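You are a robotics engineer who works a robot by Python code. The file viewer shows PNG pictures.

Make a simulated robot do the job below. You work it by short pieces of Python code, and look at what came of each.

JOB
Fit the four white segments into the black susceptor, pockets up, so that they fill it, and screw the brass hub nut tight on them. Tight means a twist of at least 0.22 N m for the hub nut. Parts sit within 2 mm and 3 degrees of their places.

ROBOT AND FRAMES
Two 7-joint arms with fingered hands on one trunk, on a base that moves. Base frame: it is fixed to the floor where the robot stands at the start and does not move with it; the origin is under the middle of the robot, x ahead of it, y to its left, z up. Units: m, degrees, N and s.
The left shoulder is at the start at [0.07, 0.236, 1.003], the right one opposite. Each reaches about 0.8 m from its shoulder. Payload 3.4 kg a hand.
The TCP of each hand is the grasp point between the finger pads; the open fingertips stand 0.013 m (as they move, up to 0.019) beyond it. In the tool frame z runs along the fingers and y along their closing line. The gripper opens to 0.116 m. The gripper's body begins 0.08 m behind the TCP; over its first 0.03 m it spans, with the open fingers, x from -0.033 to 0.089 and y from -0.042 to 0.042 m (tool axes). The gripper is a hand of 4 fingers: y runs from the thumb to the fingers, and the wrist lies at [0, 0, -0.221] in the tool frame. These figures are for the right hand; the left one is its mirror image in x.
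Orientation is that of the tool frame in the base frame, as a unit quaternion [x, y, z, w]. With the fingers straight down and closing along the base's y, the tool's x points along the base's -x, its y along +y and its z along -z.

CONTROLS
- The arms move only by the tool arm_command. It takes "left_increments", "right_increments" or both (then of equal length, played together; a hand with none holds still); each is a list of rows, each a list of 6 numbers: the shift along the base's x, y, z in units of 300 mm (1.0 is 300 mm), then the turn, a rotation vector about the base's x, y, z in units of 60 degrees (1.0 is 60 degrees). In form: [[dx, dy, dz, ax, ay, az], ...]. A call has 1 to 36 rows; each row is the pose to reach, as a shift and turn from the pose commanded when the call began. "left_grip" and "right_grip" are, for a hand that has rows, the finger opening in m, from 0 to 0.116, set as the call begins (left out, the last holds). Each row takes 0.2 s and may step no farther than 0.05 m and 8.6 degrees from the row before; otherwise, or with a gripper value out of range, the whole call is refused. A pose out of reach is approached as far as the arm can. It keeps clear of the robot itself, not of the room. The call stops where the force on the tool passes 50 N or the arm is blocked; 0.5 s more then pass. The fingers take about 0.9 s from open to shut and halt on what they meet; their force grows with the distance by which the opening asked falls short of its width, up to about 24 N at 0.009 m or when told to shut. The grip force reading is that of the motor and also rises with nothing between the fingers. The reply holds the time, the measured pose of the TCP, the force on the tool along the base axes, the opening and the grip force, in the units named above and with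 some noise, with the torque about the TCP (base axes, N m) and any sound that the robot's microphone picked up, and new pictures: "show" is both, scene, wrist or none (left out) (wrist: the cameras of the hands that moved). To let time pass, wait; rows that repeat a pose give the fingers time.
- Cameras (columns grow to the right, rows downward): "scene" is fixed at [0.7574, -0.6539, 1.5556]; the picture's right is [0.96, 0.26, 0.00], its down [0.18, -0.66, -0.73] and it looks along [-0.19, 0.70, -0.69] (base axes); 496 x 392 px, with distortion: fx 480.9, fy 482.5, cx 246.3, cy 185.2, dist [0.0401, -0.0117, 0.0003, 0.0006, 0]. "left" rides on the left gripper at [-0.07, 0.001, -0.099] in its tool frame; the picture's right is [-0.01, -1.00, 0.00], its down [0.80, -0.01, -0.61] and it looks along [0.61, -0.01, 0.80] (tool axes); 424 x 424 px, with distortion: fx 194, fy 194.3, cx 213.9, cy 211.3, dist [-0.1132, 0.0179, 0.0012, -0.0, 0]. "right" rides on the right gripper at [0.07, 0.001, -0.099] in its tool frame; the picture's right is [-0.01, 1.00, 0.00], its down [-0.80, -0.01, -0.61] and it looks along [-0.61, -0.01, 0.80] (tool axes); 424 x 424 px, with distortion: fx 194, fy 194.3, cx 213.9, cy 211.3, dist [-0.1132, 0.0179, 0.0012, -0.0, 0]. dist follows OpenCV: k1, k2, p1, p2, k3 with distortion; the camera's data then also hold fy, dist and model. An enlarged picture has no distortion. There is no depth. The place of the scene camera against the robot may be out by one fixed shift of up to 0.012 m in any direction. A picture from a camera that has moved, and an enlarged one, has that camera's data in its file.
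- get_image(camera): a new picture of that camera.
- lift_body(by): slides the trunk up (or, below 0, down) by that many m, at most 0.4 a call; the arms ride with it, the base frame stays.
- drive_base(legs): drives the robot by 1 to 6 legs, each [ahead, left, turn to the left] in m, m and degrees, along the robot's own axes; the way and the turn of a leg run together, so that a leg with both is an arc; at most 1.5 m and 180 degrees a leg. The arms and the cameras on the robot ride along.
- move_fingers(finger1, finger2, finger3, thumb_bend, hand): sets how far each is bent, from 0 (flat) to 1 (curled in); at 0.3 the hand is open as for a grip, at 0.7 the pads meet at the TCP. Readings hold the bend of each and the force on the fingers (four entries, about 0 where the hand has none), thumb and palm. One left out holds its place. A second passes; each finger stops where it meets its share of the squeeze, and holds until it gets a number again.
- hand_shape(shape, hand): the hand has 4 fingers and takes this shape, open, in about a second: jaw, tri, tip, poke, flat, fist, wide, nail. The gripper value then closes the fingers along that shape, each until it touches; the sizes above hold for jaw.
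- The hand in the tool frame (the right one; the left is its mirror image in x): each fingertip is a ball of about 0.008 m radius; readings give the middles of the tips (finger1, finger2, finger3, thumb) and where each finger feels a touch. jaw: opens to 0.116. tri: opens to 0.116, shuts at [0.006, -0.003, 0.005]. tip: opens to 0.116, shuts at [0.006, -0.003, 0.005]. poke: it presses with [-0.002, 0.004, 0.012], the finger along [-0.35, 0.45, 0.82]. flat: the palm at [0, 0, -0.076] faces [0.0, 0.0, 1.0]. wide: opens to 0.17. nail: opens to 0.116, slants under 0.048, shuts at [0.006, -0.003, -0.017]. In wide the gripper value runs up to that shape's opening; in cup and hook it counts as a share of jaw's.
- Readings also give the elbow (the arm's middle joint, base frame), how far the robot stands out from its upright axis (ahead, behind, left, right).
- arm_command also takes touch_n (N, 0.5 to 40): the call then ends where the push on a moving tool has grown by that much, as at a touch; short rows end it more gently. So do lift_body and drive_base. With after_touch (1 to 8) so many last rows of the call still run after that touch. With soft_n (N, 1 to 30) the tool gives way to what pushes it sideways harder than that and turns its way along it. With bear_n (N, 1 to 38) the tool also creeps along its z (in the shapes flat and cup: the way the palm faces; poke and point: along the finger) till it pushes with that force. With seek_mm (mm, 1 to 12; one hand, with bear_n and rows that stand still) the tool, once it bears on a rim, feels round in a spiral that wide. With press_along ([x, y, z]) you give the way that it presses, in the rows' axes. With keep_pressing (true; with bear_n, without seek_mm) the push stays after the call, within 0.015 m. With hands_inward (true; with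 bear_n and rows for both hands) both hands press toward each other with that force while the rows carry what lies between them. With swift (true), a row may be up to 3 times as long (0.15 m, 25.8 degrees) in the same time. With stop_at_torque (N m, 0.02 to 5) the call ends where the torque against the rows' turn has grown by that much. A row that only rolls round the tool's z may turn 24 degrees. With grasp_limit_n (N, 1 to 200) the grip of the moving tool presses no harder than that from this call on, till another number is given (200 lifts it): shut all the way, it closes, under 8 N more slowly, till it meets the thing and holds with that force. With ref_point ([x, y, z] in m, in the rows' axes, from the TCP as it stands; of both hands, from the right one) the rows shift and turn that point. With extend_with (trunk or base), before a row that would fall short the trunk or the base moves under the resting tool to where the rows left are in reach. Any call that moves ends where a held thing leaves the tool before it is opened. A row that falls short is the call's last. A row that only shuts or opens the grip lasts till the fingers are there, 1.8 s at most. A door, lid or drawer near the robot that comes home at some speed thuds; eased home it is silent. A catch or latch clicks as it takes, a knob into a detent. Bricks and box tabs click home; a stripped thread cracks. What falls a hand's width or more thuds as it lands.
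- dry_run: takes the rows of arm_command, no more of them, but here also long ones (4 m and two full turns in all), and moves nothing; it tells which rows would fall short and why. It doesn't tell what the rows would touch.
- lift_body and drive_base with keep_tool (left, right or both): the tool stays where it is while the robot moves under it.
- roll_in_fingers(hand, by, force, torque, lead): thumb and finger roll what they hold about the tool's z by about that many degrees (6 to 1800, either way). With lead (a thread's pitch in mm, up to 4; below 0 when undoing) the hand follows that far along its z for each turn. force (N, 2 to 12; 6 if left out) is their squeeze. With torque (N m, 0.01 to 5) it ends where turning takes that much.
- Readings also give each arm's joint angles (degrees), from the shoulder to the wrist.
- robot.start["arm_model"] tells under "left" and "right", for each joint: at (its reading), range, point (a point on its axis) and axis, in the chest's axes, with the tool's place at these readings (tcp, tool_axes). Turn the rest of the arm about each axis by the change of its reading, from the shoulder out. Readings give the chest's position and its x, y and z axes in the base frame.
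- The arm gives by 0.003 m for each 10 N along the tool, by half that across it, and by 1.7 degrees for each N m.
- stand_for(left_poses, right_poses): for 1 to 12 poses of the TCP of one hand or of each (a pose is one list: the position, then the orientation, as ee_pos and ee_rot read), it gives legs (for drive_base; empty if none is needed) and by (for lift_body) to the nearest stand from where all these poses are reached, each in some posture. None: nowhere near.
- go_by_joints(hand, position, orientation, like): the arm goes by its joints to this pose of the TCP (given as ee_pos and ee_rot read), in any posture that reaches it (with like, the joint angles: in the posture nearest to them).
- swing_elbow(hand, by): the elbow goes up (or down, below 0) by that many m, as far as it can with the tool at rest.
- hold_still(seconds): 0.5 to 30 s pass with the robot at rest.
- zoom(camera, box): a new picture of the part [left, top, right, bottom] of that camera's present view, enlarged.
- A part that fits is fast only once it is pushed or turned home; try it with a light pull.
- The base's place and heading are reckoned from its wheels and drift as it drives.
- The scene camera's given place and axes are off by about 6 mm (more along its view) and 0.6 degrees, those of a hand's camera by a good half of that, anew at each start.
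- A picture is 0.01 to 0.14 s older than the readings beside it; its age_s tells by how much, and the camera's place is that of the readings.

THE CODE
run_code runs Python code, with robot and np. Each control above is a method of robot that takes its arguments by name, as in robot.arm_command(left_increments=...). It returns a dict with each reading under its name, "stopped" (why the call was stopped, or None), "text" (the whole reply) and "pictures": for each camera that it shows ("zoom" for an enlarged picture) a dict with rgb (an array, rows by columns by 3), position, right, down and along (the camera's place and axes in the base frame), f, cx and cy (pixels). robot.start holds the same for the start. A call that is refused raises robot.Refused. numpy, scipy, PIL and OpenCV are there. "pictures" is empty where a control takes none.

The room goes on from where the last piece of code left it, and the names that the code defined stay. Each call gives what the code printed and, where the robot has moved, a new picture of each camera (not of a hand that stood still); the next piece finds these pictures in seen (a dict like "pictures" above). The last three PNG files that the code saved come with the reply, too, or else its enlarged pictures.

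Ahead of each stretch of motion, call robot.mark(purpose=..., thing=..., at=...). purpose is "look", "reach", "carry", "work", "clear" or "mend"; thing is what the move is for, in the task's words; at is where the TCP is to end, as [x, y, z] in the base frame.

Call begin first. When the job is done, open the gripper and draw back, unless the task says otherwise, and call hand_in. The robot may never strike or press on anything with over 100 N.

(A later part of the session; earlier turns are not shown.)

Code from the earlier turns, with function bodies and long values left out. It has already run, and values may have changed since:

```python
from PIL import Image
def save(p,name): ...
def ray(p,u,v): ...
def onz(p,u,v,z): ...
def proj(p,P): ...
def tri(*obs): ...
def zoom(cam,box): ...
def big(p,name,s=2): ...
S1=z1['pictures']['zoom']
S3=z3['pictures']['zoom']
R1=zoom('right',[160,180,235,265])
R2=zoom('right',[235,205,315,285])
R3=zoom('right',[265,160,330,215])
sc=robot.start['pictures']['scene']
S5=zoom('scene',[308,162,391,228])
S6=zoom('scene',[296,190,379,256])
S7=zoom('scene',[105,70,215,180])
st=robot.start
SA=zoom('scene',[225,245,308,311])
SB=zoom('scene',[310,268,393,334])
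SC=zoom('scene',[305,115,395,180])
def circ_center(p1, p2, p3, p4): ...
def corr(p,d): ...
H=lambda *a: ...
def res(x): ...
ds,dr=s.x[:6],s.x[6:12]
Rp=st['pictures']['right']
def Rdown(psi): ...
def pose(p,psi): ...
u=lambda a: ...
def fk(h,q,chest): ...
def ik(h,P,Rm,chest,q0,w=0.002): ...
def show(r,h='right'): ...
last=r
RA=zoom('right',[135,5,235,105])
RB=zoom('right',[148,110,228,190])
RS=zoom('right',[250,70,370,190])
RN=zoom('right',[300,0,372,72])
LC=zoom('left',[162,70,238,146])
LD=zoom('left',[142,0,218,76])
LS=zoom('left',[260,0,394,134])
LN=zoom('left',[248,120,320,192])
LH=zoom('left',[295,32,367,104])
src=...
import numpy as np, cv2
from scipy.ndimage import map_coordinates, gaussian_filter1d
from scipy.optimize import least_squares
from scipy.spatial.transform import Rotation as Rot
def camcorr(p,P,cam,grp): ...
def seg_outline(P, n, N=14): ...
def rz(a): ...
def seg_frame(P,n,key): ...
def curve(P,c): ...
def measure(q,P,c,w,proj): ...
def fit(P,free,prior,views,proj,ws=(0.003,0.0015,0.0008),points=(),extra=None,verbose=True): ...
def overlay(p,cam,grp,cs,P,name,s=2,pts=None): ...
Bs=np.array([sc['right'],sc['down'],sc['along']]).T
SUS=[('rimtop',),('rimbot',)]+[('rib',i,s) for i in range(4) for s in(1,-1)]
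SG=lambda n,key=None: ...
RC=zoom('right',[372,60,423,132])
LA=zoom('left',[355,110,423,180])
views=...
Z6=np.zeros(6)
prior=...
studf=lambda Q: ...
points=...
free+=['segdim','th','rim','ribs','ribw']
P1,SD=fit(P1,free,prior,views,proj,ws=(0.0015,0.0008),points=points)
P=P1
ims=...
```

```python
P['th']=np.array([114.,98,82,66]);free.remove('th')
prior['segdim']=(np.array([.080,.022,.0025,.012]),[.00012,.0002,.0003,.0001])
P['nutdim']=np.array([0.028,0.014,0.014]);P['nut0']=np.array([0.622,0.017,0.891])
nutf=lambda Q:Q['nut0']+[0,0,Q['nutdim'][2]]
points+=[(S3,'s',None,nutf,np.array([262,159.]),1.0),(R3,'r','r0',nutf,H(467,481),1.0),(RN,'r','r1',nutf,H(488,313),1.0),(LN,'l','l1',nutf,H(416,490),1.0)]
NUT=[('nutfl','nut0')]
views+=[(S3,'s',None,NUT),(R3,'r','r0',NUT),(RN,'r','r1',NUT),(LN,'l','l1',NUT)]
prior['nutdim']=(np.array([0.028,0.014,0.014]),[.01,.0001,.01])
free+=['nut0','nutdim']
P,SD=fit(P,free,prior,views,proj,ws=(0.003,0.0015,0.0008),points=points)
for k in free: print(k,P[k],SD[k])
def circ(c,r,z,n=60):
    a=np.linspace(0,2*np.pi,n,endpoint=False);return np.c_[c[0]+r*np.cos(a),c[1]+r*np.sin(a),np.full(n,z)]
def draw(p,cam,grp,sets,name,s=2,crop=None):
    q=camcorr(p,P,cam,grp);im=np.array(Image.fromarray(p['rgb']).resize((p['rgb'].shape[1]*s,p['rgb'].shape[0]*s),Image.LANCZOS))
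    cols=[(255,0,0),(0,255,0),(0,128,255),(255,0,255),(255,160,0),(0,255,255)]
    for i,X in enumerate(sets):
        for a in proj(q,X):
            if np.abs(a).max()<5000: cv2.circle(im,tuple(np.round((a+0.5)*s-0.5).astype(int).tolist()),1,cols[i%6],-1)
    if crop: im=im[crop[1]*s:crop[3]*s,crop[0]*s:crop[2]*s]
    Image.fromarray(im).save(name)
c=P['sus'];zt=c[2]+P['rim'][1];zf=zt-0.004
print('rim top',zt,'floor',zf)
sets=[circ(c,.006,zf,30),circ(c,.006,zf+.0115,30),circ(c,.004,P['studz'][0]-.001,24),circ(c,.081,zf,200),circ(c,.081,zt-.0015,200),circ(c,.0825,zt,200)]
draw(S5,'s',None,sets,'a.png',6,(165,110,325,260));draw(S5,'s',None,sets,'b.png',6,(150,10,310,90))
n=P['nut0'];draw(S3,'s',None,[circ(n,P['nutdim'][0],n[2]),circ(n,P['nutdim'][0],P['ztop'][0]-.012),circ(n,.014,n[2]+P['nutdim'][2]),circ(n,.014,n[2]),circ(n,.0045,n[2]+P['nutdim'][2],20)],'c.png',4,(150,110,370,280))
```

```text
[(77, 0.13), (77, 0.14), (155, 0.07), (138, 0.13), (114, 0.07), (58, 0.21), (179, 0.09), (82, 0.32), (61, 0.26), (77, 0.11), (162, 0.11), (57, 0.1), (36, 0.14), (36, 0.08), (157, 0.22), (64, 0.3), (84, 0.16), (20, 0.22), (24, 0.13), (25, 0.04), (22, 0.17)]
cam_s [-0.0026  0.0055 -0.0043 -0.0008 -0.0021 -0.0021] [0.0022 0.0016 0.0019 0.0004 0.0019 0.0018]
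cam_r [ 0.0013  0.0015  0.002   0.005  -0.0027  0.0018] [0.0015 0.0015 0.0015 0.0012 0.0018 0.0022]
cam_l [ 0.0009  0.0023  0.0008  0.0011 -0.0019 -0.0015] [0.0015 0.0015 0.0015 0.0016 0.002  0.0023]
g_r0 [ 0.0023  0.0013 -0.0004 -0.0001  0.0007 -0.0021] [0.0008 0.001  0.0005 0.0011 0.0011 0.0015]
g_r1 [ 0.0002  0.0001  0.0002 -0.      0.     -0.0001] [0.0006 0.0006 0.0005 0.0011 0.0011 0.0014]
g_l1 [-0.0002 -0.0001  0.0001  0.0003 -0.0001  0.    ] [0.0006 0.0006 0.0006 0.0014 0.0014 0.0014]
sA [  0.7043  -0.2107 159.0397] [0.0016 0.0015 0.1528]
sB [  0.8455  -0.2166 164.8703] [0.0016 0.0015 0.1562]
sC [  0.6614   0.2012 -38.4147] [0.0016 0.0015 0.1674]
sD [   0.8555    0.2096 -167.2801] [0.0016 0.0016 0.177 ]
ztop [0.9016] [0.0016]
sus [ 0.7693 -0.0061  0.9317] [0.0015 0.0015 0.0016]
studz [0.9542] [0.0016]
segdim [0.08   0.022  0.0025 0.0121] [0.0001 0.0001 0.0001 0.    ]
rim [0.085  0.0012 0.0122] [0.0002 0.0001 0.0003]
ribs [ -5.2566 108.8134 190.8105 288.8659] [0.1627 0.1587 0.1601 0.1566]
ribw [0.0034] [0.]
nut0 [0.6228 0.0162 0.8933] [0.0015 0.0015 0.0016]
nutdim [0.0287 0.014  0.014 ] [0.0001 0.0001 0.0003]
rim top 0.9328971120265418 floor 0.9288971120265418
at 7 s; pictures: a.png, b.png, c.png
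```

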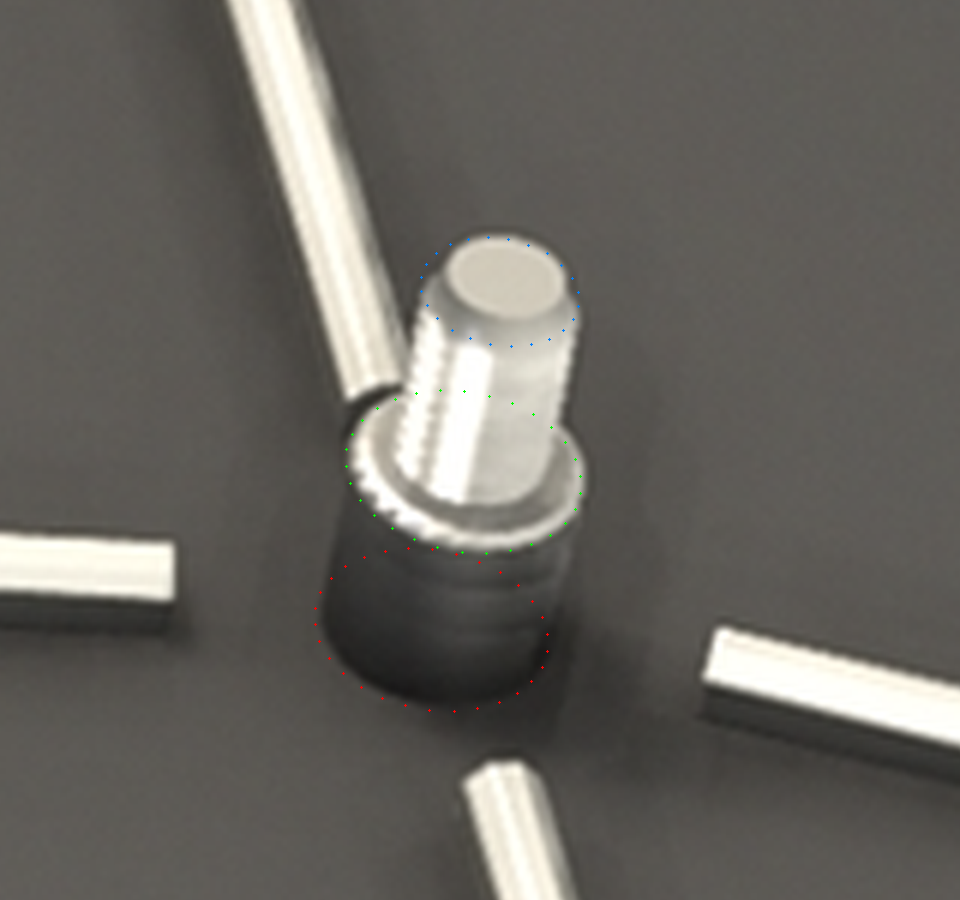

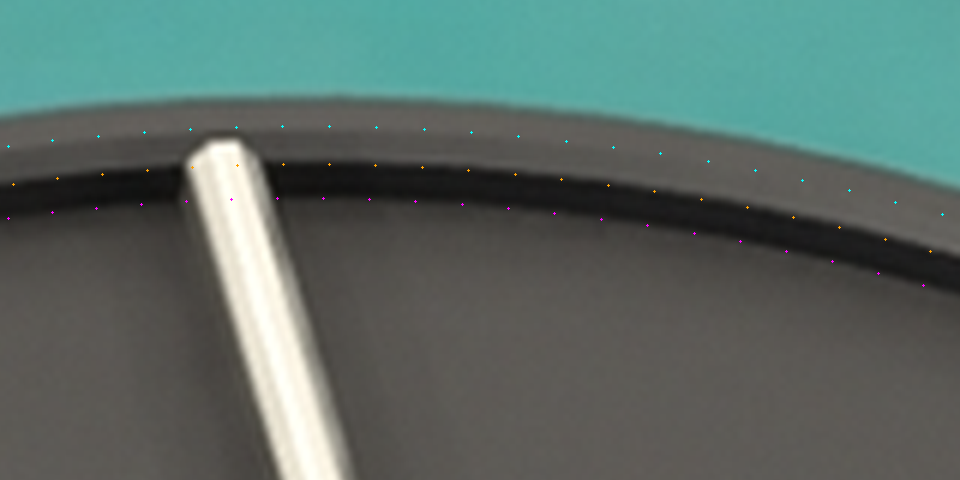

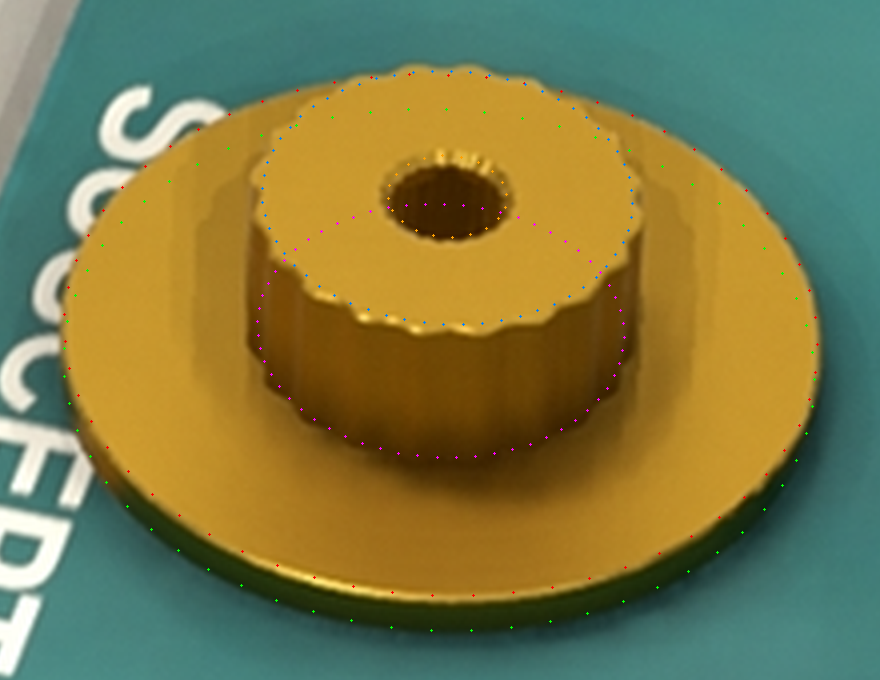

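```python
state={}
def upd(r):
    global last
    last=r
    return r
def cur(h):
    return np.array(last[h+'_ee_pos']),Rot.from_quat(last[h+'_ee_rot'])
def psi_of(R):
    y=R.as_matrix()[:,1];return np.degrees(np.arctan2(y[1],y[0]))
def path_rows(dpts,turn=0.,tilt=None,vmax=0.04,wmax=8.0,turnspan=(0,1),nmin=2):
    # dpts: control points of a Bezier curve (shifts from the present pose); turn: degrees about base z
    from math import comb
    C=np.vstack([np.zeros(3)]+[np.array(d,float) for d in dpts]);m=len(C)-1
    for n in range(nmin,37):
        t=np.arange(n+1)/n;a=min(0.3,2.5/n) if n>3 else 0.01
        vv=1/(1-a);s=np.where(t<a,vv*t*t/(2*a),np.where(t>1-a,1-vv*(1-t)**2/(2*a),vv*(t-a/2)))
        X=sum(comb(m,i)*(s**i*(1-s)**(m-i))[:,None]*C[i] for i in range(m+1))
        f=np.clip((s-turnspan[0])/(turnspan[1]-turnspan[0]),0,1)
        if np.linalg.norm(np.diff(X,axis=0),axis=1).max()<=vmax and np.abs(np.diff(f*turn)).max()<=wmax: break
    rows=[]
    for x,ff in zip(X[1:],f[1:]):
        rv=np.array([0,0,np.radians(turn*ff)])
        if tilt is not None: rv=(Rot.from_rotvec(rv)*Rot.from_rotvec(np.array(tilt)*ff)).as_rotvec()
        rows.append([*(x/0.3),*(np.degrees(rv)/60)])
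    return [[float(v) for v in r] for r in rows]
def cmd(h,rows,grip=None,**kw):
    a={h+'_increments':rows}
    if grip is not None:a[h+'_grip']=float(grip)
    return upd(robot.arm_command(**a,**kw))
p0,R0_=cur('right')
tgt=np.array([0.69,-0.185,1.04])
robot.mark(purpose='reach',thing='white segment (114 degrees)',at=[0.657,-0.192,0.905])
rows=path_rows([tgt-p0],turn=159-psi_of(R0_));print(len(rows))
r=cmd('right',rows,0.07);show(r)
Z=zoom('scene',[215,110,345,250]); big(Z,'a.png',2)
```

```text
12
time_s 10.3
stopped None
right_ee_pos [0.6916, -0.1851, 1.0402]
right_ee_rot [-0.568, 0.823, 0.001, 0.001]
right_wrist_force [-0.3, -0.2, -1.2]
right_moment [-0.01, -0.02, 0.01]
right_opening 0.07
right_gripper_force 0.0
right_shape tri
right_bend [0.46, 0.46, 0.46, 0.46]
right_finger forces [0.0, 0.1, 0.0, 0.1, 0.0, 0.0]
right_fingertips [[0.0191, 0.0427, 0.0055], [-0.0194, 0.043, 0.005], [-0.0185, -0.0434, 0.0052], [0.0192, -0.0427, 0.0053]]
right_joint angles [131.9, 46.6, -122.0, 111.8, -64.1, 80.9, 76.1]
  | right joints allow a turn about the tool's z of: [100.0, -250.0]
  | robot x, y, heading: [0.2621, -0.0033, 0.1]
  | chest position: [0.2644, -0.0008, 1.1712]
at 10 s; pictures: scene, right, a.png
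```

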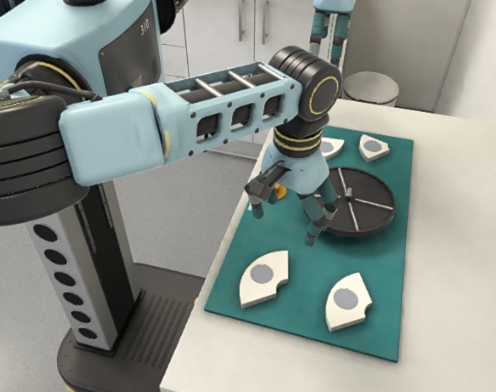

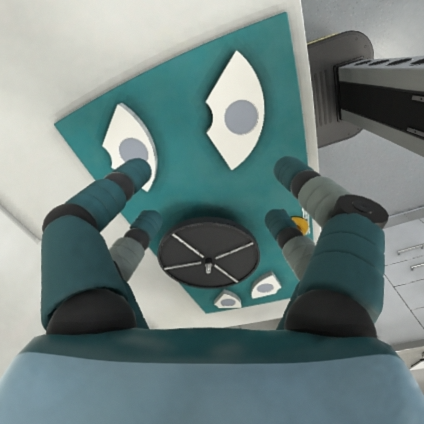

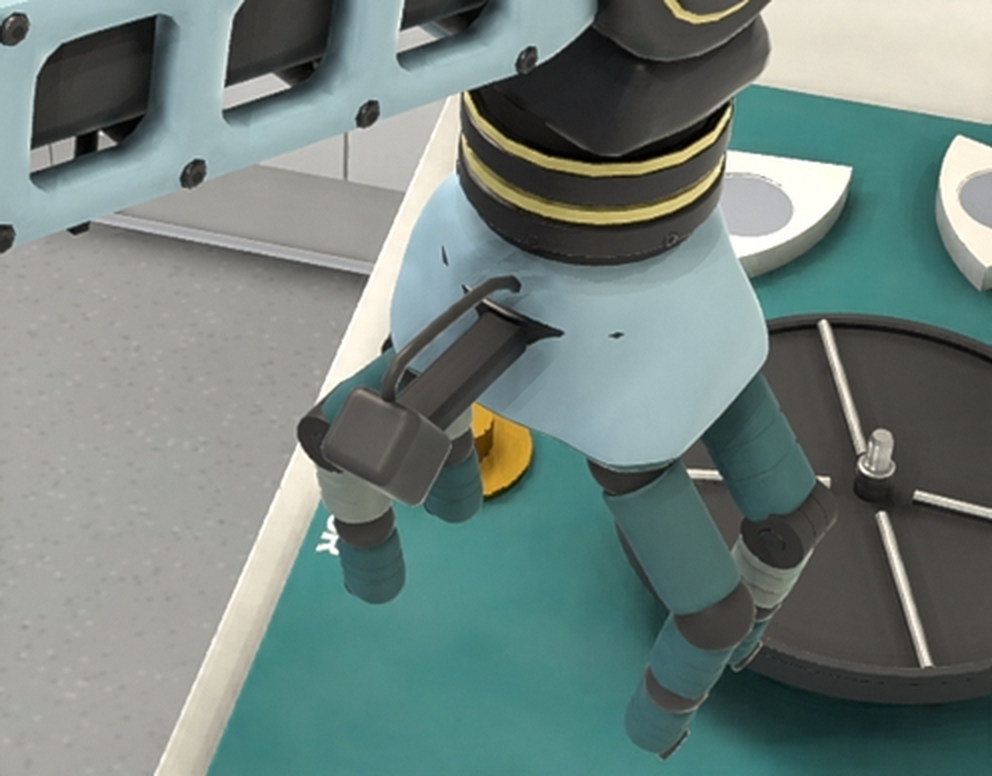

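```python
F1=zoom('scene',[275,190,358,256]); big(F1,'a.png',2)
F2=zoom('right',[95,145,167,217]); big(F2,'b.png',2)
RA2=zoom('right',[185,40,305,180]);RS2=zoom('right',[155,195,265,305]);RCD2=zoom('right',[208,255,290,325])
views+=[(RA2,'r','r2',SG('A')),(RS2,'r','r2',SUS),(RCD2,'r','r2',SG('C')+SG('D'))]
def addgrp(g,sp=.0006,sr=.0015):
    P['g_'+g]=Z6.copy();prior['g_'+g]=(Z6,[sp]*3+[sr]*3);free.append('g_'+g)
addgrp('r2')
P,SD=fit(P,free,prior,views,proj,ws=(0.003,0.0015,0.0008),points=points)
for k in free: print(k,P[k],SD[k])
def on_tool_x(q,uv,T,R,x):
    o,d=ray(q,*uv);o=R.inv().apply(o-T);d=R.inv().apply(d);return o+d*(x-o[0])/d[0]
q=camcorr(S7,P,'s',None);T=np.array(st['right_ee_pos']);R=Rot.from_quat(st['right_ee_rot'])
for uv in [(295,170),(269,402),(277,555),(281,648)]: print('open thumb',on_tool_x(q,H(*uv),T,R,0.019))
q=camcorr(Z,P,'s',None);T,R=cur('right')
for uv in [(622,468),(714,615),(672,688),(655,725)]: print('0.46 thumb',on_tool_x(q,H(*uv),T,R,0.019))
tips=T+R.apply(np.array(last['right_fingertips']))
def ball(q,c,r=0.008,n=40):
    v=c-q['position'];v/=np.linalg.norm(v);a=np.cross(v,[0,0,1]);a/=np.linalg.norm(a);b=np.cross(v,a);t=np.linspace(0,6.283,n)[:,None]
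    return c+r*(a*np.cos(t)+b*np.sin(t))
draw(F1,'s',None,[ball(camcorr(F1,P,'s',None),t) for t in tips],'a.png',2)
draw(F2,'r','r2',[ball(camcorr(F2,P,'r','r2'),t) for t in tips],'b.png',2)
F3=zoom('right',[255,145,327,217]);draw(F3,'r','r2',[ball(camcorr(F3,P,'r','r2'),t) for t in tips],'c.png',2)
```

```text
[(77, 0.12), (77, 0.15), (155, 0.08), (138, 0.13), (114, 0.08), (58, 0.21), (179, 0.09), (82, 0.28), (61, 0.26), (77, 0.11), (162, 0.11), (57, 0.11), (36, 0.13), (36, 0.09), (157, 0.19), (64, 0.34), (84, 0.15), (20, 0.2), (24, 0.12), (25, 0.04), (22, 0.18), (47, 0.07), (127, 0.19), (170, 0.07)]
cam_s [-0.0007  0.0068 -0.0058 -0.0008 -0.0028 -0.0029] [0.0014 0.0012 0.0015 0.0004 0.0018 0.0017]
cam_r [ 0.      0.0031  0.0034  0.0053 -0.0018  0.0012] [0.0007 0.001  0.0012 0.0009 0.0017 0.0021]
cam_l [ 0.0023  0.0012 -0.0003  0.0008 -0.0013 -0.0022] [0.001  0.0013 0.0013 0.0016 0.0019 0.0022]
g_r0 [ 0.0021  0.0007 -0.     -0.0003  0.0004 -0.002 ] [0.0008 0.0009 0.0004 0.001  0.001  0.0012]
g_r1 [ 0.     -0.0002  0.0006 -0.0004 -0.0001 -0.0001] [0.0006 0.0006 0.0004 0.0009 0.001  0.001 ]
g_l1 [-0.0001 -0.0002  0.0001  0.0003 -0.0001  0.0001] [0.0006 0.0006 0.0006 0.0014 0.0014 0.0014]
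sA [  0.7063  -0.2123 159.0941] [0.0007 0.0007 0.1453]
sB [  0.8475  -0.218  164.929 ] [0.0007 0.0008 0.1491]
sC [  0.663    0.1996 -38.3314] [0.0012 0.001  0.1573]
sD [   0.8571    0.2082 -167.2277] [0.0012 0.001  0.1656]
ztop [0.9018] [0.0015]
sus [ 0.7711 -0.0076  0.932 ] [0.0008 0.0008 0.0015]
studz [0.9544] [0.0015]
segdim [0.08   0.022  0.0025 0.0121] [0.0001 0.0001 0.0001 0.    ]
rim [0.085  0.0012 0.0123] [0.0002 0.0001 0.0003]
ribs [ -5.1988 108.8673 190.8744 288.9307] [0.1547 0.1512 0.1525 0.1491]
ribw [0.0035] [0.]
nut0 [0.6246 0.0146 0.8935] [0.0009 0.0008 0.0016]
nutdim [0.0287 0.014  0.014 ] [0.0001 0.0001 0.0003]
g_r2 [ 0.      0.0004 -0.0006 -0.0002  0.0008  0.0001] [0.0006 0.0006 0.0004 0.001  0.001  0.001 ]
open thumb [ 0.019  -0.0271 -0.0775]
open thumb [ 0.019  -0.0515 -0.0422]
open thumb [ 0.019  -0.0596 -0.012 ]
open thumb [ 0.019  -0.0651  0.0068]
0.46 thumb [ 0.019  -0.0277 -0.0774]
0.46 thumb [ 0.019  -0.0561 -0.0451]
0.46 thumb [ 0.019  -0.048  -0.0131]
0.46 thumb [ 0.019  -0.0448  0.0032]
at 10 s; pictures: a.png, b.png, c.png
```

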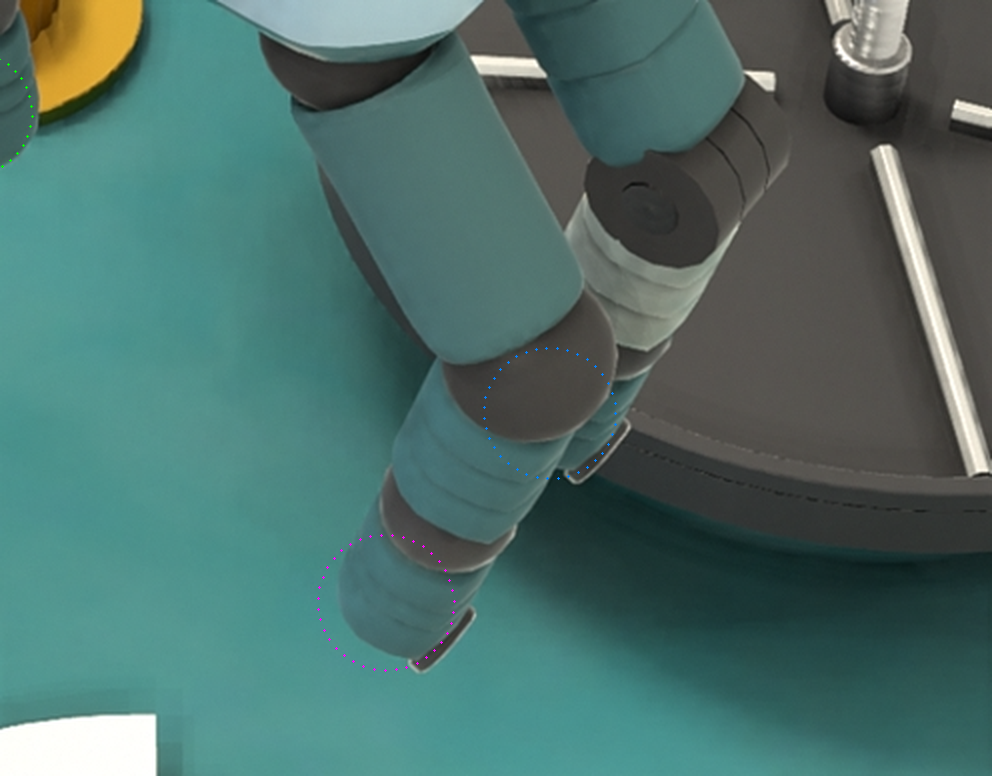

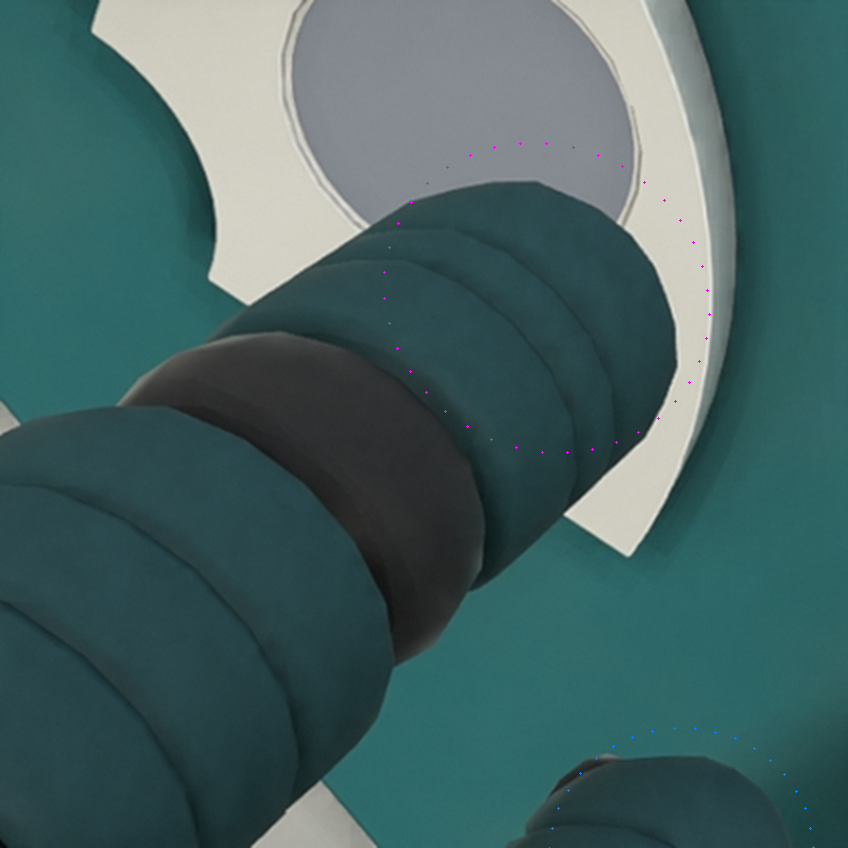

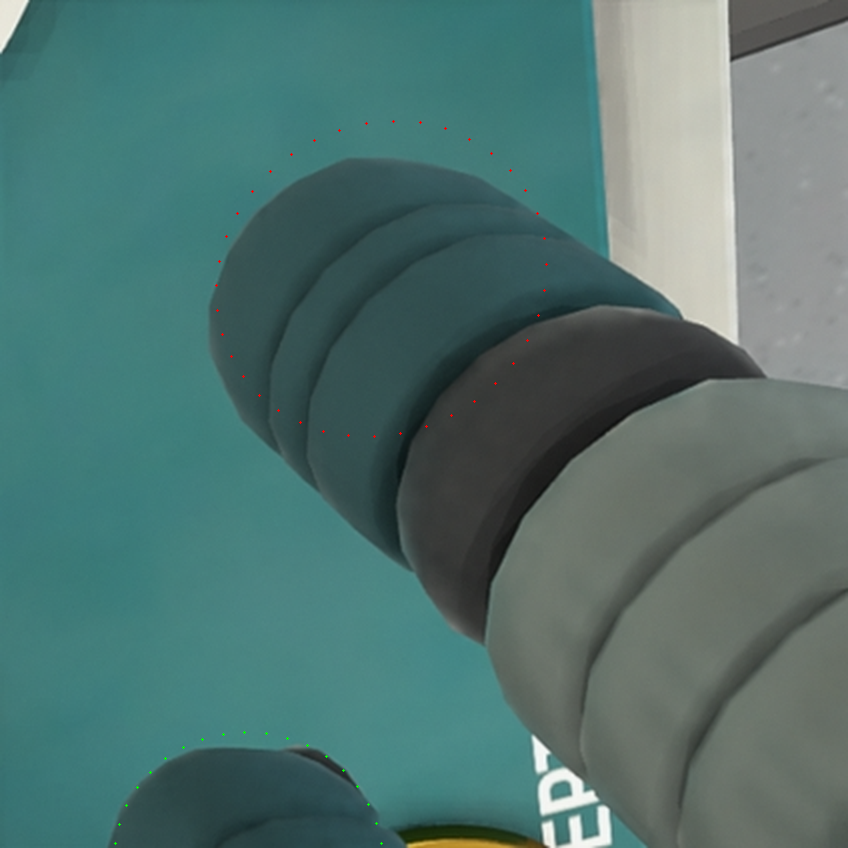

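```python
bend=lambda y:0.3+(0.066-abs(y))/0.058*0.4
r=upd(robot.move_fingers(hand='right',thumb_bend=bend(.058),finger1=bend(.0245),finger2=bend(.014),finger3=0.1));show(r)
F1=zoom('scene',[240,165,345,255]); big(F1,'a.png',2)
```

```text
time_s 11.7
stopped None
right_ee_pos [0.6914, -0.1851, 1.0404]
right_ee_rot [-0.568, 0.823, 0.001, 0.001]
right_wrist_force [-1.0, -0.1, 0.3]
right_moment [-0.02, -0.03, -0.01]
right_opening 0.0701
right_gripper_force 0.1
right_shape fingers
right_bend [0.57, 0.65, 0.23, 0.35]
right_finger forces [0.0, 0.0, 0.1, 0.0, 0.1, 0.1]
right_fingertips [[0.0187, 0.0266, 0.0051], [-0.0192, 0.0154, 0.0048], [-0.0185, -0.0728, 0.0002], [0.0192, -0.0585, 0.004]]
right_joint angles [131.9, 46.6, -122.0, 111.8, -64.1, 80.9, 76.1]
  | robot x, y, heading: [0.2621, -0.0033, 0.1]
  | chest position: [0.2644, -0.0008, 1.1712]
at 12 s; pictures: scene, a.png
```

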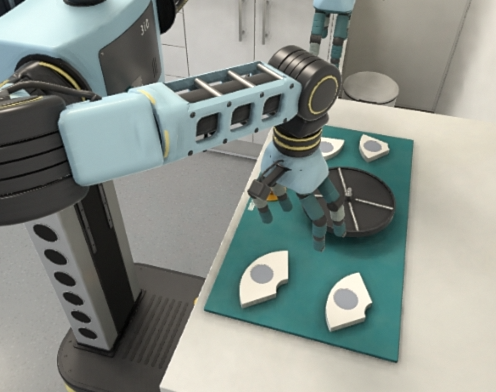

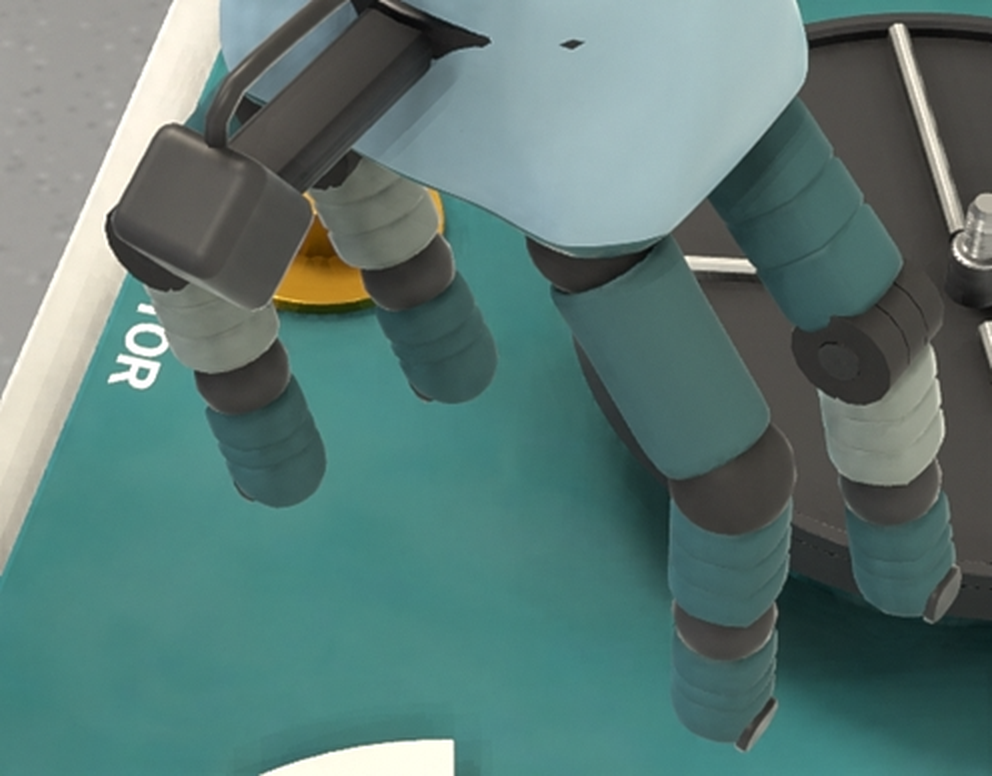

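```python
ALPHA=15.3
def grip_pose(h,c,b,zball,yi=0.0545):
    # TCP pose that puts the notch finger's ball 14 mm from the arc centre c, along bisector b
    if h=='right': psi=b+ALPHA; tip=np.array([0.019,-yi,0.005])
    else: psi=b+180+ALPHA; tip=np.array([-0.019,yi,0.005])
    w=np.array([*(np.array(c[:2])+0.014*u(b)),zball])
    return w-Rdown(psi).apply(tip),psi
wrap=lambda a:(a+180)%360-180
def tilt_err(R):
    zz=R.as_matrix()[:,2];return np.cross(zz,[0,0,-1.])
T,psi=grip_pose('right',P['sA'],P['sA'][2],P['ztop'][0]+0.008+0.014);print(T,psi)
p0,R0_=cur('right');d=T-p0
rows=path_rows([[d[0],d[1],d[2]*0.5],d],turn=wrap(psi-psi_of(R0_)),vmax=0.03);print(len(rows))
r=cmd('right',rows);show(r)
```

```text
[ 0.6409 -0.183   0.9288] 174.3941378093269
7
time_s 13.6
stopped None
right_ee_pos [0.6399, -0.1829, 0.9296]
right_ee_rot [-0.67, 0.743, 0.0, -0.001]
right_wrist_force [-1.1, 0.0, 0.0]
right_moment [-0.04, 0.01, 0.01]
right_opening 0.07
right_gripper_force 0.1
right_shape fingers
right_bend [0.57, 0.65, 0.1, 0.35]
right_finger forces [0.0, 0.0, 0.0, 0.0, 0.0, 0.1]
right_fingertips [[0.0187, 0.0266, 0.0051], [-0.0192, 0.0154, 0.0048], [-0.0189, -0.0834, -0.0051], [0.0192, -0.0585, 0.004]]
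right_joint angles [120.6, 51.3, -126.9, 126.6, -81.7, 69.7, 73.7]
  | right joints allow a turn about the tool's z of: [100.0, -240.0]
  | robot x, y, heading: [0.2621, -0.0033, 0.1]
  | chest position: [0.2641, -0.002, 1.174]
at 14 s; pictures: scene, right
```

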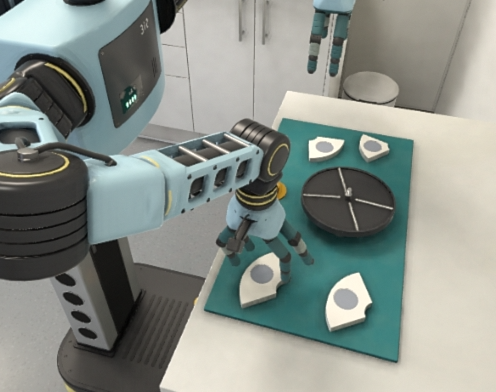

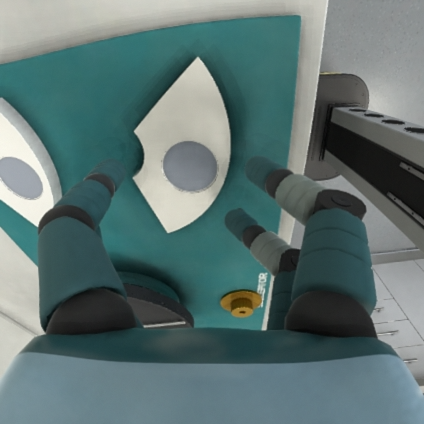

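```python
RA3=zoom('right',[85,45,280,240]);RB3=zoom('right',[0,90,110,230]);RN3=zoom('right',[205,265,280,335])
F4=zoom('scene',[215,225,325,312]);
views+=[(RA3,'r','r3',SG('A')),(RB3,'r','r3',SG('B')),(RN3,'r','r3',NUT)]
addgrp('r3')
P,SD=fit(P,free,prior,views,proj,ws=(0.003,0.0015,0.0008),points=points)
for k in free: print(k,P[k],SD[k])
T,R=cur('right');tips=T+R.apply(np.array(last['right_fingertips']))
q=camcorr(RA3,P,'r','r3')
draw(RA3,'r','r3',[ball(q,t) for t in tips]+[curve(P,('top','A','sA'))[0]],'a.png',2)
draw(F4,'s',None,[ball(camcorr(F4,P,'s',None),t) for t in tips],'b.png',2)
```

```text
[(77, 0.11), (77, 0.17), (155, 0.08), (138, 0.13), (114, 0.08), (58, 0.21), (179, 0.09), (82, 0.29), (61, 0.22), (77, 0.11), (162, 0.12), (57, 0.11), (36, 0.12), (36, 0.08), (157, 0.19), (64, 0.34), (84, 0.15), (20, 0.19), (24, 0.11), (25, 0.05), (22, 0.21), (47, 0.06), (128, 0.18), (170, 0.07), (57, 0.12), (48, 0.12), (16, 0.14)]
cam_s [ 0.0003  0.0074 -0.0066 -0.0008 -0.0036 -0.0036] [0.0013 0.0012 0.0014 0.0004 0.0018 0.0017]
cam_r [-0.0005  0.0036  0.0037  0.0052 -0.0018  0.0005] [0.0006 0.001  0.0012 0.0008 0.0016 0.002 ]
cam_l [ 0.0025  0.0009 -0.0004  0.0008 -0.0008 -0.003 ] [0.0009 0.0012 0.0013 0.0016 0.0019 0.0022]
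g_r0 [ 0.0021  0.0006 -0.0001 -0.0001  0.0005 -0.0016] [0.0007 0.0009 0.0004 0.001  0.0009 0.001 ]
g_r1 [ 0.0001 -0.0001  0.0004 -0.0001 -0.0001  0.0003] [0.0006 0.0006 0.0003 0.0008 0.001  0.0009]
g_l1 [-0.     -0.0002  0.0001  0.0003 -0.0001  0.0003] [0.0006 0.0006 0.0006 0.0014 0.0014 0.0014]
sA [  0.707   -0.2127 159.1481] [0.0006 0.0006 0.1416]
sB [  0.8483  -0.2183 164.9824] [0.0006 0.0006 0.146 ]
sC [  0.6632   0.1993 -38.2681] [0.0011 0.0008 0.1547]
sD [   0.8574    0.2081 -167.1693] [0.0012 0.0009 0.1632]
ztop [0.9016] [0.0015]
sus [ 0.7716 -0.0079  0.9317] [0.0007 0.0007 0.0015]
studz [0.9542] [0.0015]
segdim [0.08   0.022  0.0025 0.0121] [0.0001 0.0001 0.0001 0.    ]
rim [0.0851 0.0012 0.0123] [0.0001 0.0001 0.0003]
ribs [ -5.138  108.9271 190.9317 288.9891] [0.152  0.1485 0.1499 0.1465]
ribw [0.0035] [0.]
nut0 [0.625  0.0142 0.8933] [0.0008 0.0007 0.0015]
nutdim [0.0288 0.014  0.014 ] [0.0001 0.0001 0.0003]
g_r2 [-0.     -0.0004 -0.0008 -0.0001  0.001   0.0006] [0.0004 0.0004 0.0003 0.0009 0.0009 0.0009]
g_r3 [-0.0001  0.0008  0.0004  0.     -0.0009 -0.0009] [0.0005 0.0005 0.0004 0.001  0.001  0.0009]
at 14 s; pictures: a.png, b.png
```

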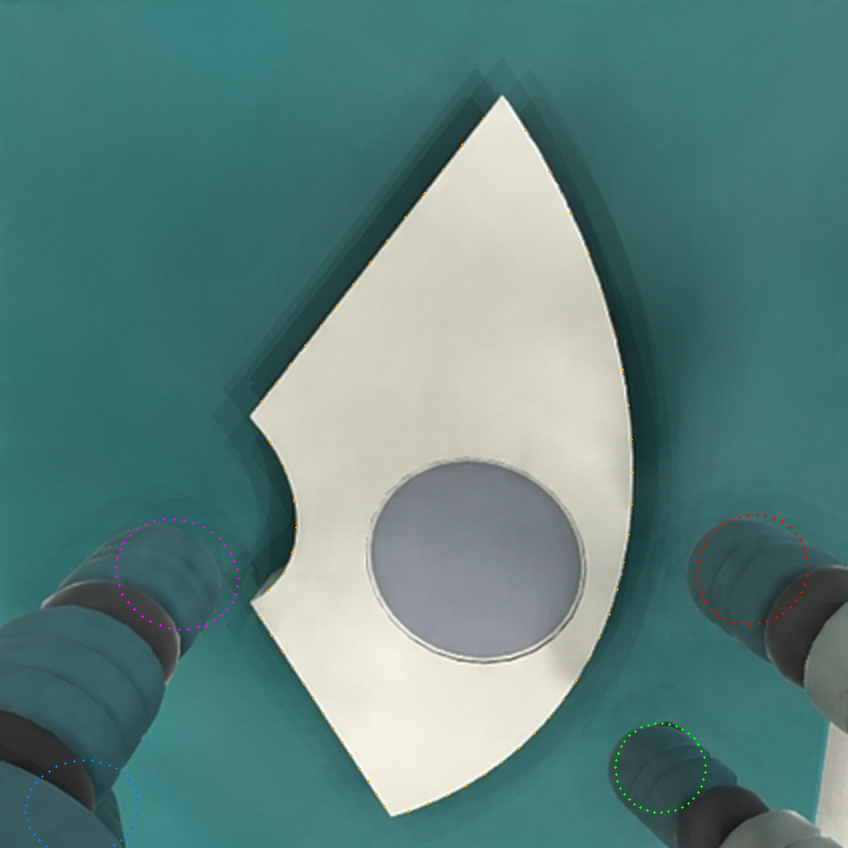

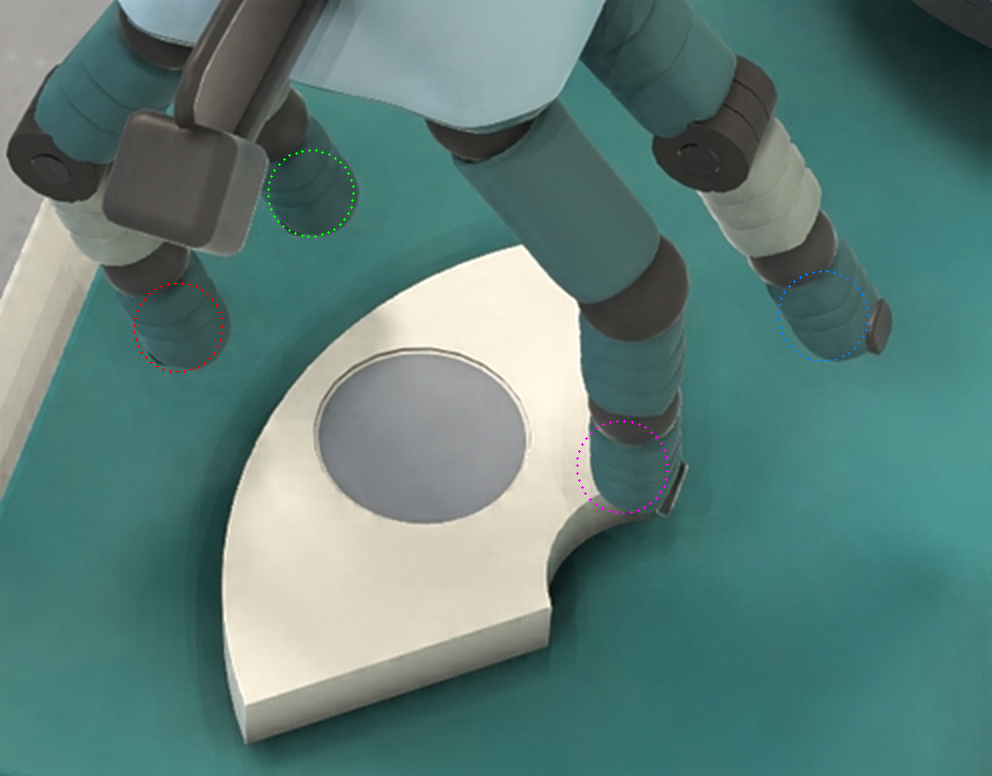

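```python
def mount_of(p,T,R):
    B=np.array([p['right'],p['down'],p['along']]).T
    return R.inv().apply(p['position']-T),R.inv().as_matrix()@B
ms=[mount_of(st['pictures']['right'],np.array(st['right_ee_pos']),Rot.from_quat(st['right_ee_rot'])),mount_of(RA3,*cur('right'))]
for m in ms: print(m[0],m[1].T.ravel())
ml=mount_of(st['pictures']['left'],np.array(st['left_ee_pos']),Rot.from_quat(st['left_ee_rot']));print(ml[0],ml[1].T.ravel())
def to_reading(p,cam,grp,X):
    # a world point as it lies in the frame of this view's own readings
    q1=camcorr(p,P,cam,grp);q0=camcorr(p,P,cam,None)
    B1=np.array([q1['right'],q1['down'],q1['along']]);B0=np.array([q0['right'],q0['down'],q0['along']])
    return q0['position']+B0.T@(B1@(np.array(X)-q1['position']))
c=to_reading(RA3,'r','r3',[*P['sA'][:2],P['ztop'][0]]);print(c)
T,psi=grip_pose('right',c,P['sA'][2],c[2]-0.004);print(T,psi)
p0,R0_=cur('right');d=T-p0;print(d,psi_of(R0_),tilt_err(R0_))
def lin_rows(pts,turn=0.,nturn=1):
    return [[*map(float,np.array(x)/0.3),0.,0.,float(turn/60*min(1,(i+1)/nturn))] for i,x in enumerate(pts)]
pts=[[d[0],d[1],-0.005],[d[0],d[1],-0.011],[d[0],d[1],-0.017]]+[[d[0],d[1],z] for z in np.arange(d[2]+0.006,d[2]-0.0051,-0.001)]
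r=cmd('right',lin_rows(pts,wrap(psi-psi_of(R0_))),touch_n=2.5);show(r)
```

```text
[ 0.0704 -0.     -0.0985] [-0.0073  1.      0.0028 -0.7953 -0.0041 -0.6062 -0.6062 -0.0067  0.7953]
[ 0.0716  0.0004 -0.0981] [-0.0074  1.     -0.0004 -0.7958 -0.0061 -0.6056 -0.6056 -0.0042  0.7957]
[-0.0711  0.0001 -0.0996] [-0.0093 -1.      0.0002  0.7959 -0.0076 -0.6053  0.6053 -0.0054  0.7959]
[ 0.7069 -0.2134  0.9011]
[ 0.6414 -0.1843  0.9021] 174.4481106685808
[ 0.0015 -0.0014 -0.0275] 174.0850433747048 [ 0.0013 -0.0015  0.    ]
time_s 16.9
stopped stopped in row 13 (right hand): the force on the tool changed by as much as was asked; the commanded pose now lies on the row's line, as far along as the tool got
right_ee_pos [0.6418, -0.1851, 0.9022]
right_ee_rot [-0.673, 0.74, 0.001, -0.002]
right_wrist_force [-0.2, -0.4, 1.0]
right_moment [0.05, 0.01, 0.01]
right_opening 0.0686
right_gripper_force 0.5
right_shape fingers
right_bend [0.59, 0.65, 0.1, 0.35]
right_finger forces [0.0, 1.0, 0.0, 0.0, 0.1, 0.0]
right_fingertips [[0.0187, 0.0242, 0.0037], [-0.0184, 0.0155, 0.0039], [-0.0189, -0.0834, -0.0051], [0.0192, -0.0585, 0.004]]
right_joint angles [113.5, 52.0, -125.0, 125.5, -87.2, 68.9, 74.0]
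  | right_touch: [-, [-0.0192, 0.0164, 0.0144], -, -]
  | right joints allow a turn about the tool's z of: [100.0, -240.0]
  | robot x, y, heading: [0.2621, -0.0033, 0.1]
  | chest position: [0.2641, -0.0018, 1.1742]
  | stopped in row 13 (right hand): the force on the tool changed by as much as was asked; the commanded pose now lies on the row's line, as far along as the tool got
at 17 s; pictures: scene, right
```

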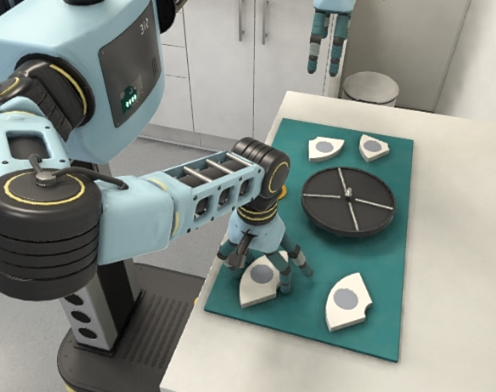

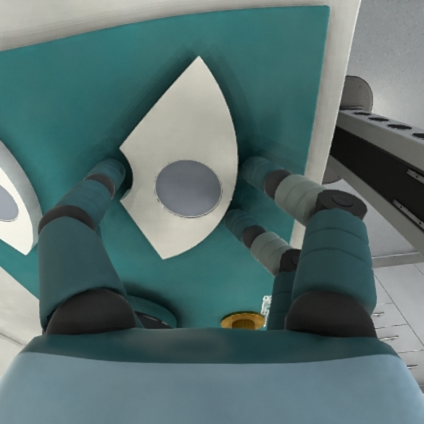

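```python
RA4=zoom('right',[75,45,290,270]);F4=zoom('scene',[225,240,308,312])
views+=[(RA4,'r','r4',SG('A'))];addgrp('r4')
P,SD=fit(P,free,prior,views,proj,ws=(0.002,0.0008),points=points,verbose=False)
for k in('cam_r','sA','ztop','g_r4'): print(k,P[k],SD[k])
T,R=cur('right');tips=T+R.apply(np.array(last['right_fingertips']))
c=to_reading(RA4,'r','r4',[*P['sA'][:2],P['ztop'][0]]);print(c, R.inv().apply(c-T),np.linalg.norm(tips[:,:2]-c[:2],axis=1),tips[:,2]-c[2])
q=camcorr(RA4,P,'r',None)
draw(RA4,'r',None,[ball(q,t) for t in tips],'a.png',2)
big(F4,'b.png')
```

```text
cam_r [-0.0002  0.0033  0.0036  0.0054 -0.002   0.0009] [0.0005 0.001  0.0012 0.0008 0.0016 0.002 ]
sA [  0.7066  -0.2124 159.1152] [0.0005 0.0005 0.1402]
ztop [0.9018] [0.0015]
g_r4 [ 0.0001 -0.001  -0.0004 -0.0006  0.0001  0.0002] [0.0004 0.0004 0.0004 0.0014 0.0014 0.0012]
[ 0.7066 -0.2114  0.9022] [ 0.0201 -0.067  -0.0003] [0.0912 0.091  0.0423 0.0085] [-0.0036 -0.0039  0.0047 -0.0042]
at 17 s; pictures: a.png, b.png
```

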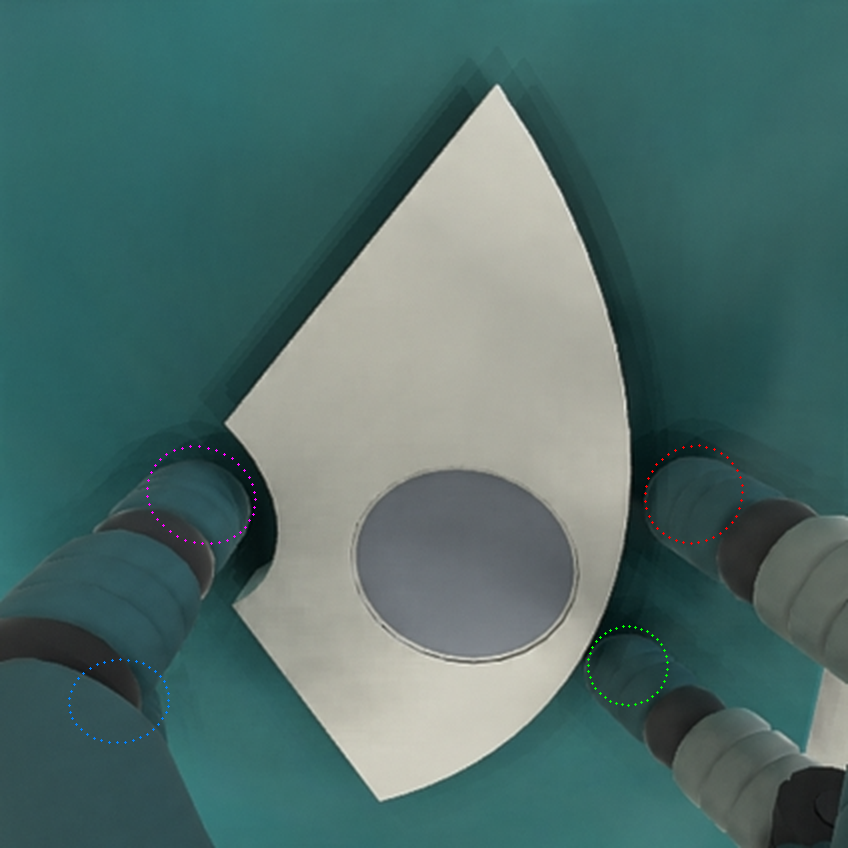

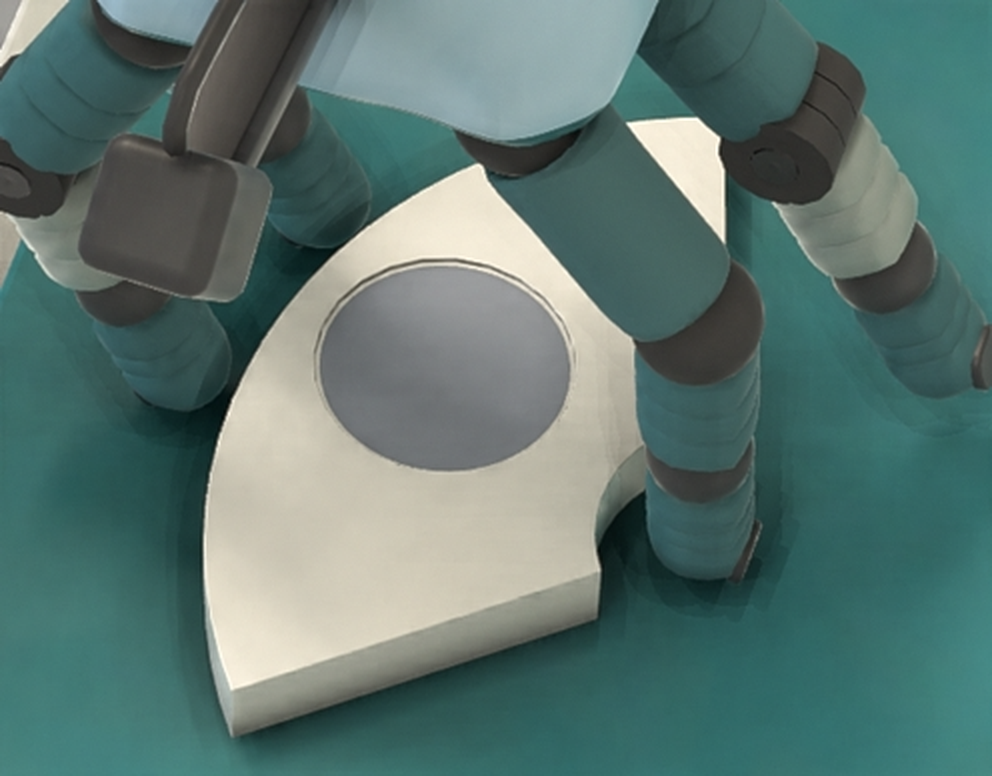

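```python
MB={'r':np.array([[-0.0085,1,0.0005],[-0.7955,-0.0065,-0.606],[-0.606,-0.0055,0.7955]]).T,'l':np.array([[-0.0085,-1,-0.0005],[0.7955,-0.0065,-0.606],[0.606,-0.0055,0.7955]]).T}
MP={'r':np.array([0.0704,0.0006,-0.0988]),'l':np.array([-0.0704,0.0006,-0.0988])}
for k in MB:
    U_,_,V_=np.linalg.svd(MB[k]);MB[k]=U_@V_
def as_tool(p,cam):
    q=dict(p);q['position']=MP[cam].copy();q['right'],q['down'],q['along']=MB[cam].T;return q
def world_to_tool(p,cam,grp,X):
    q1=camcorr(p,P,cam,grp);q0=camcorr(as_tool(p,cam),P,cam,None)
    B1=np.array([q1['right'],q1['down'],q1['along']]);B0=np.array([q0['right'],q0['down'],q0['along']])
    return q0['position']+(np.atleast_2d(X)-q1['position'])@B1.T@B0
ct=world_to_tool(RA4,'r','r4',[*P['sA'][:2],P['ztop'][0]])[0];print(ct)
dt=np.array([ct[0]-0.0225,np.clip(ct[1]+0.068,-0.0015,0.0015),-0.0004]);d=R.apply(dt);print(d)
r=cmd('right',lin_rows([d]),grasp_limit_n=10)
r=upd(robot.move_fingers(hand='right',thumb_bend=0.45,finger1=0.72,finger2=0.76,finger3=0.0));show(r)
```

```text
[ 0.0217 -0.0676 -0.0012]
[-0.0003  0.0009  0.0004]
time_s 18.9
stopped None
right_ee_pos [0.6409, -0.1835, 0.9026]
right_ee_rot [-0.674, 0.739, 0.0, -0.003]
right_wrist_force [-1.1, 0.2, 0.0]
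right_moment [-0.03, 0.05, -0.02]
right_opening 0.0567
right_gripper_force 4.4
right_shape fingers
right_bend [0.61, 0.7, 0.0, 0.39]
right_finger forces [2.5, 2.6, 0.0, 0.1, 3.9, 0.0]
right_fingertips [[0.0197, 0.0193, 0.0061], [-0.0189, 0.0092, 0.0032], [-0.0192, -0.0919, -0.0106], [0.0191, -0.0521, 0.0051]]
right_joint angles [113.6, 51.8, -124.9, 125.5, -87.0, 69.1, 74.1]
  | right_touch: [[0.0185, 0.0173, 0.0094], [-0.0148, 0.0042, 0.0031], -, [0.0168, -0.0458, 0.0037]]
  | robot x, y, heading: [0.2621, -0.0033, 0.1]
  | chest position: [0.2639, -0.0019, 1.1743]
at 19 s; pictures: scene, right
```

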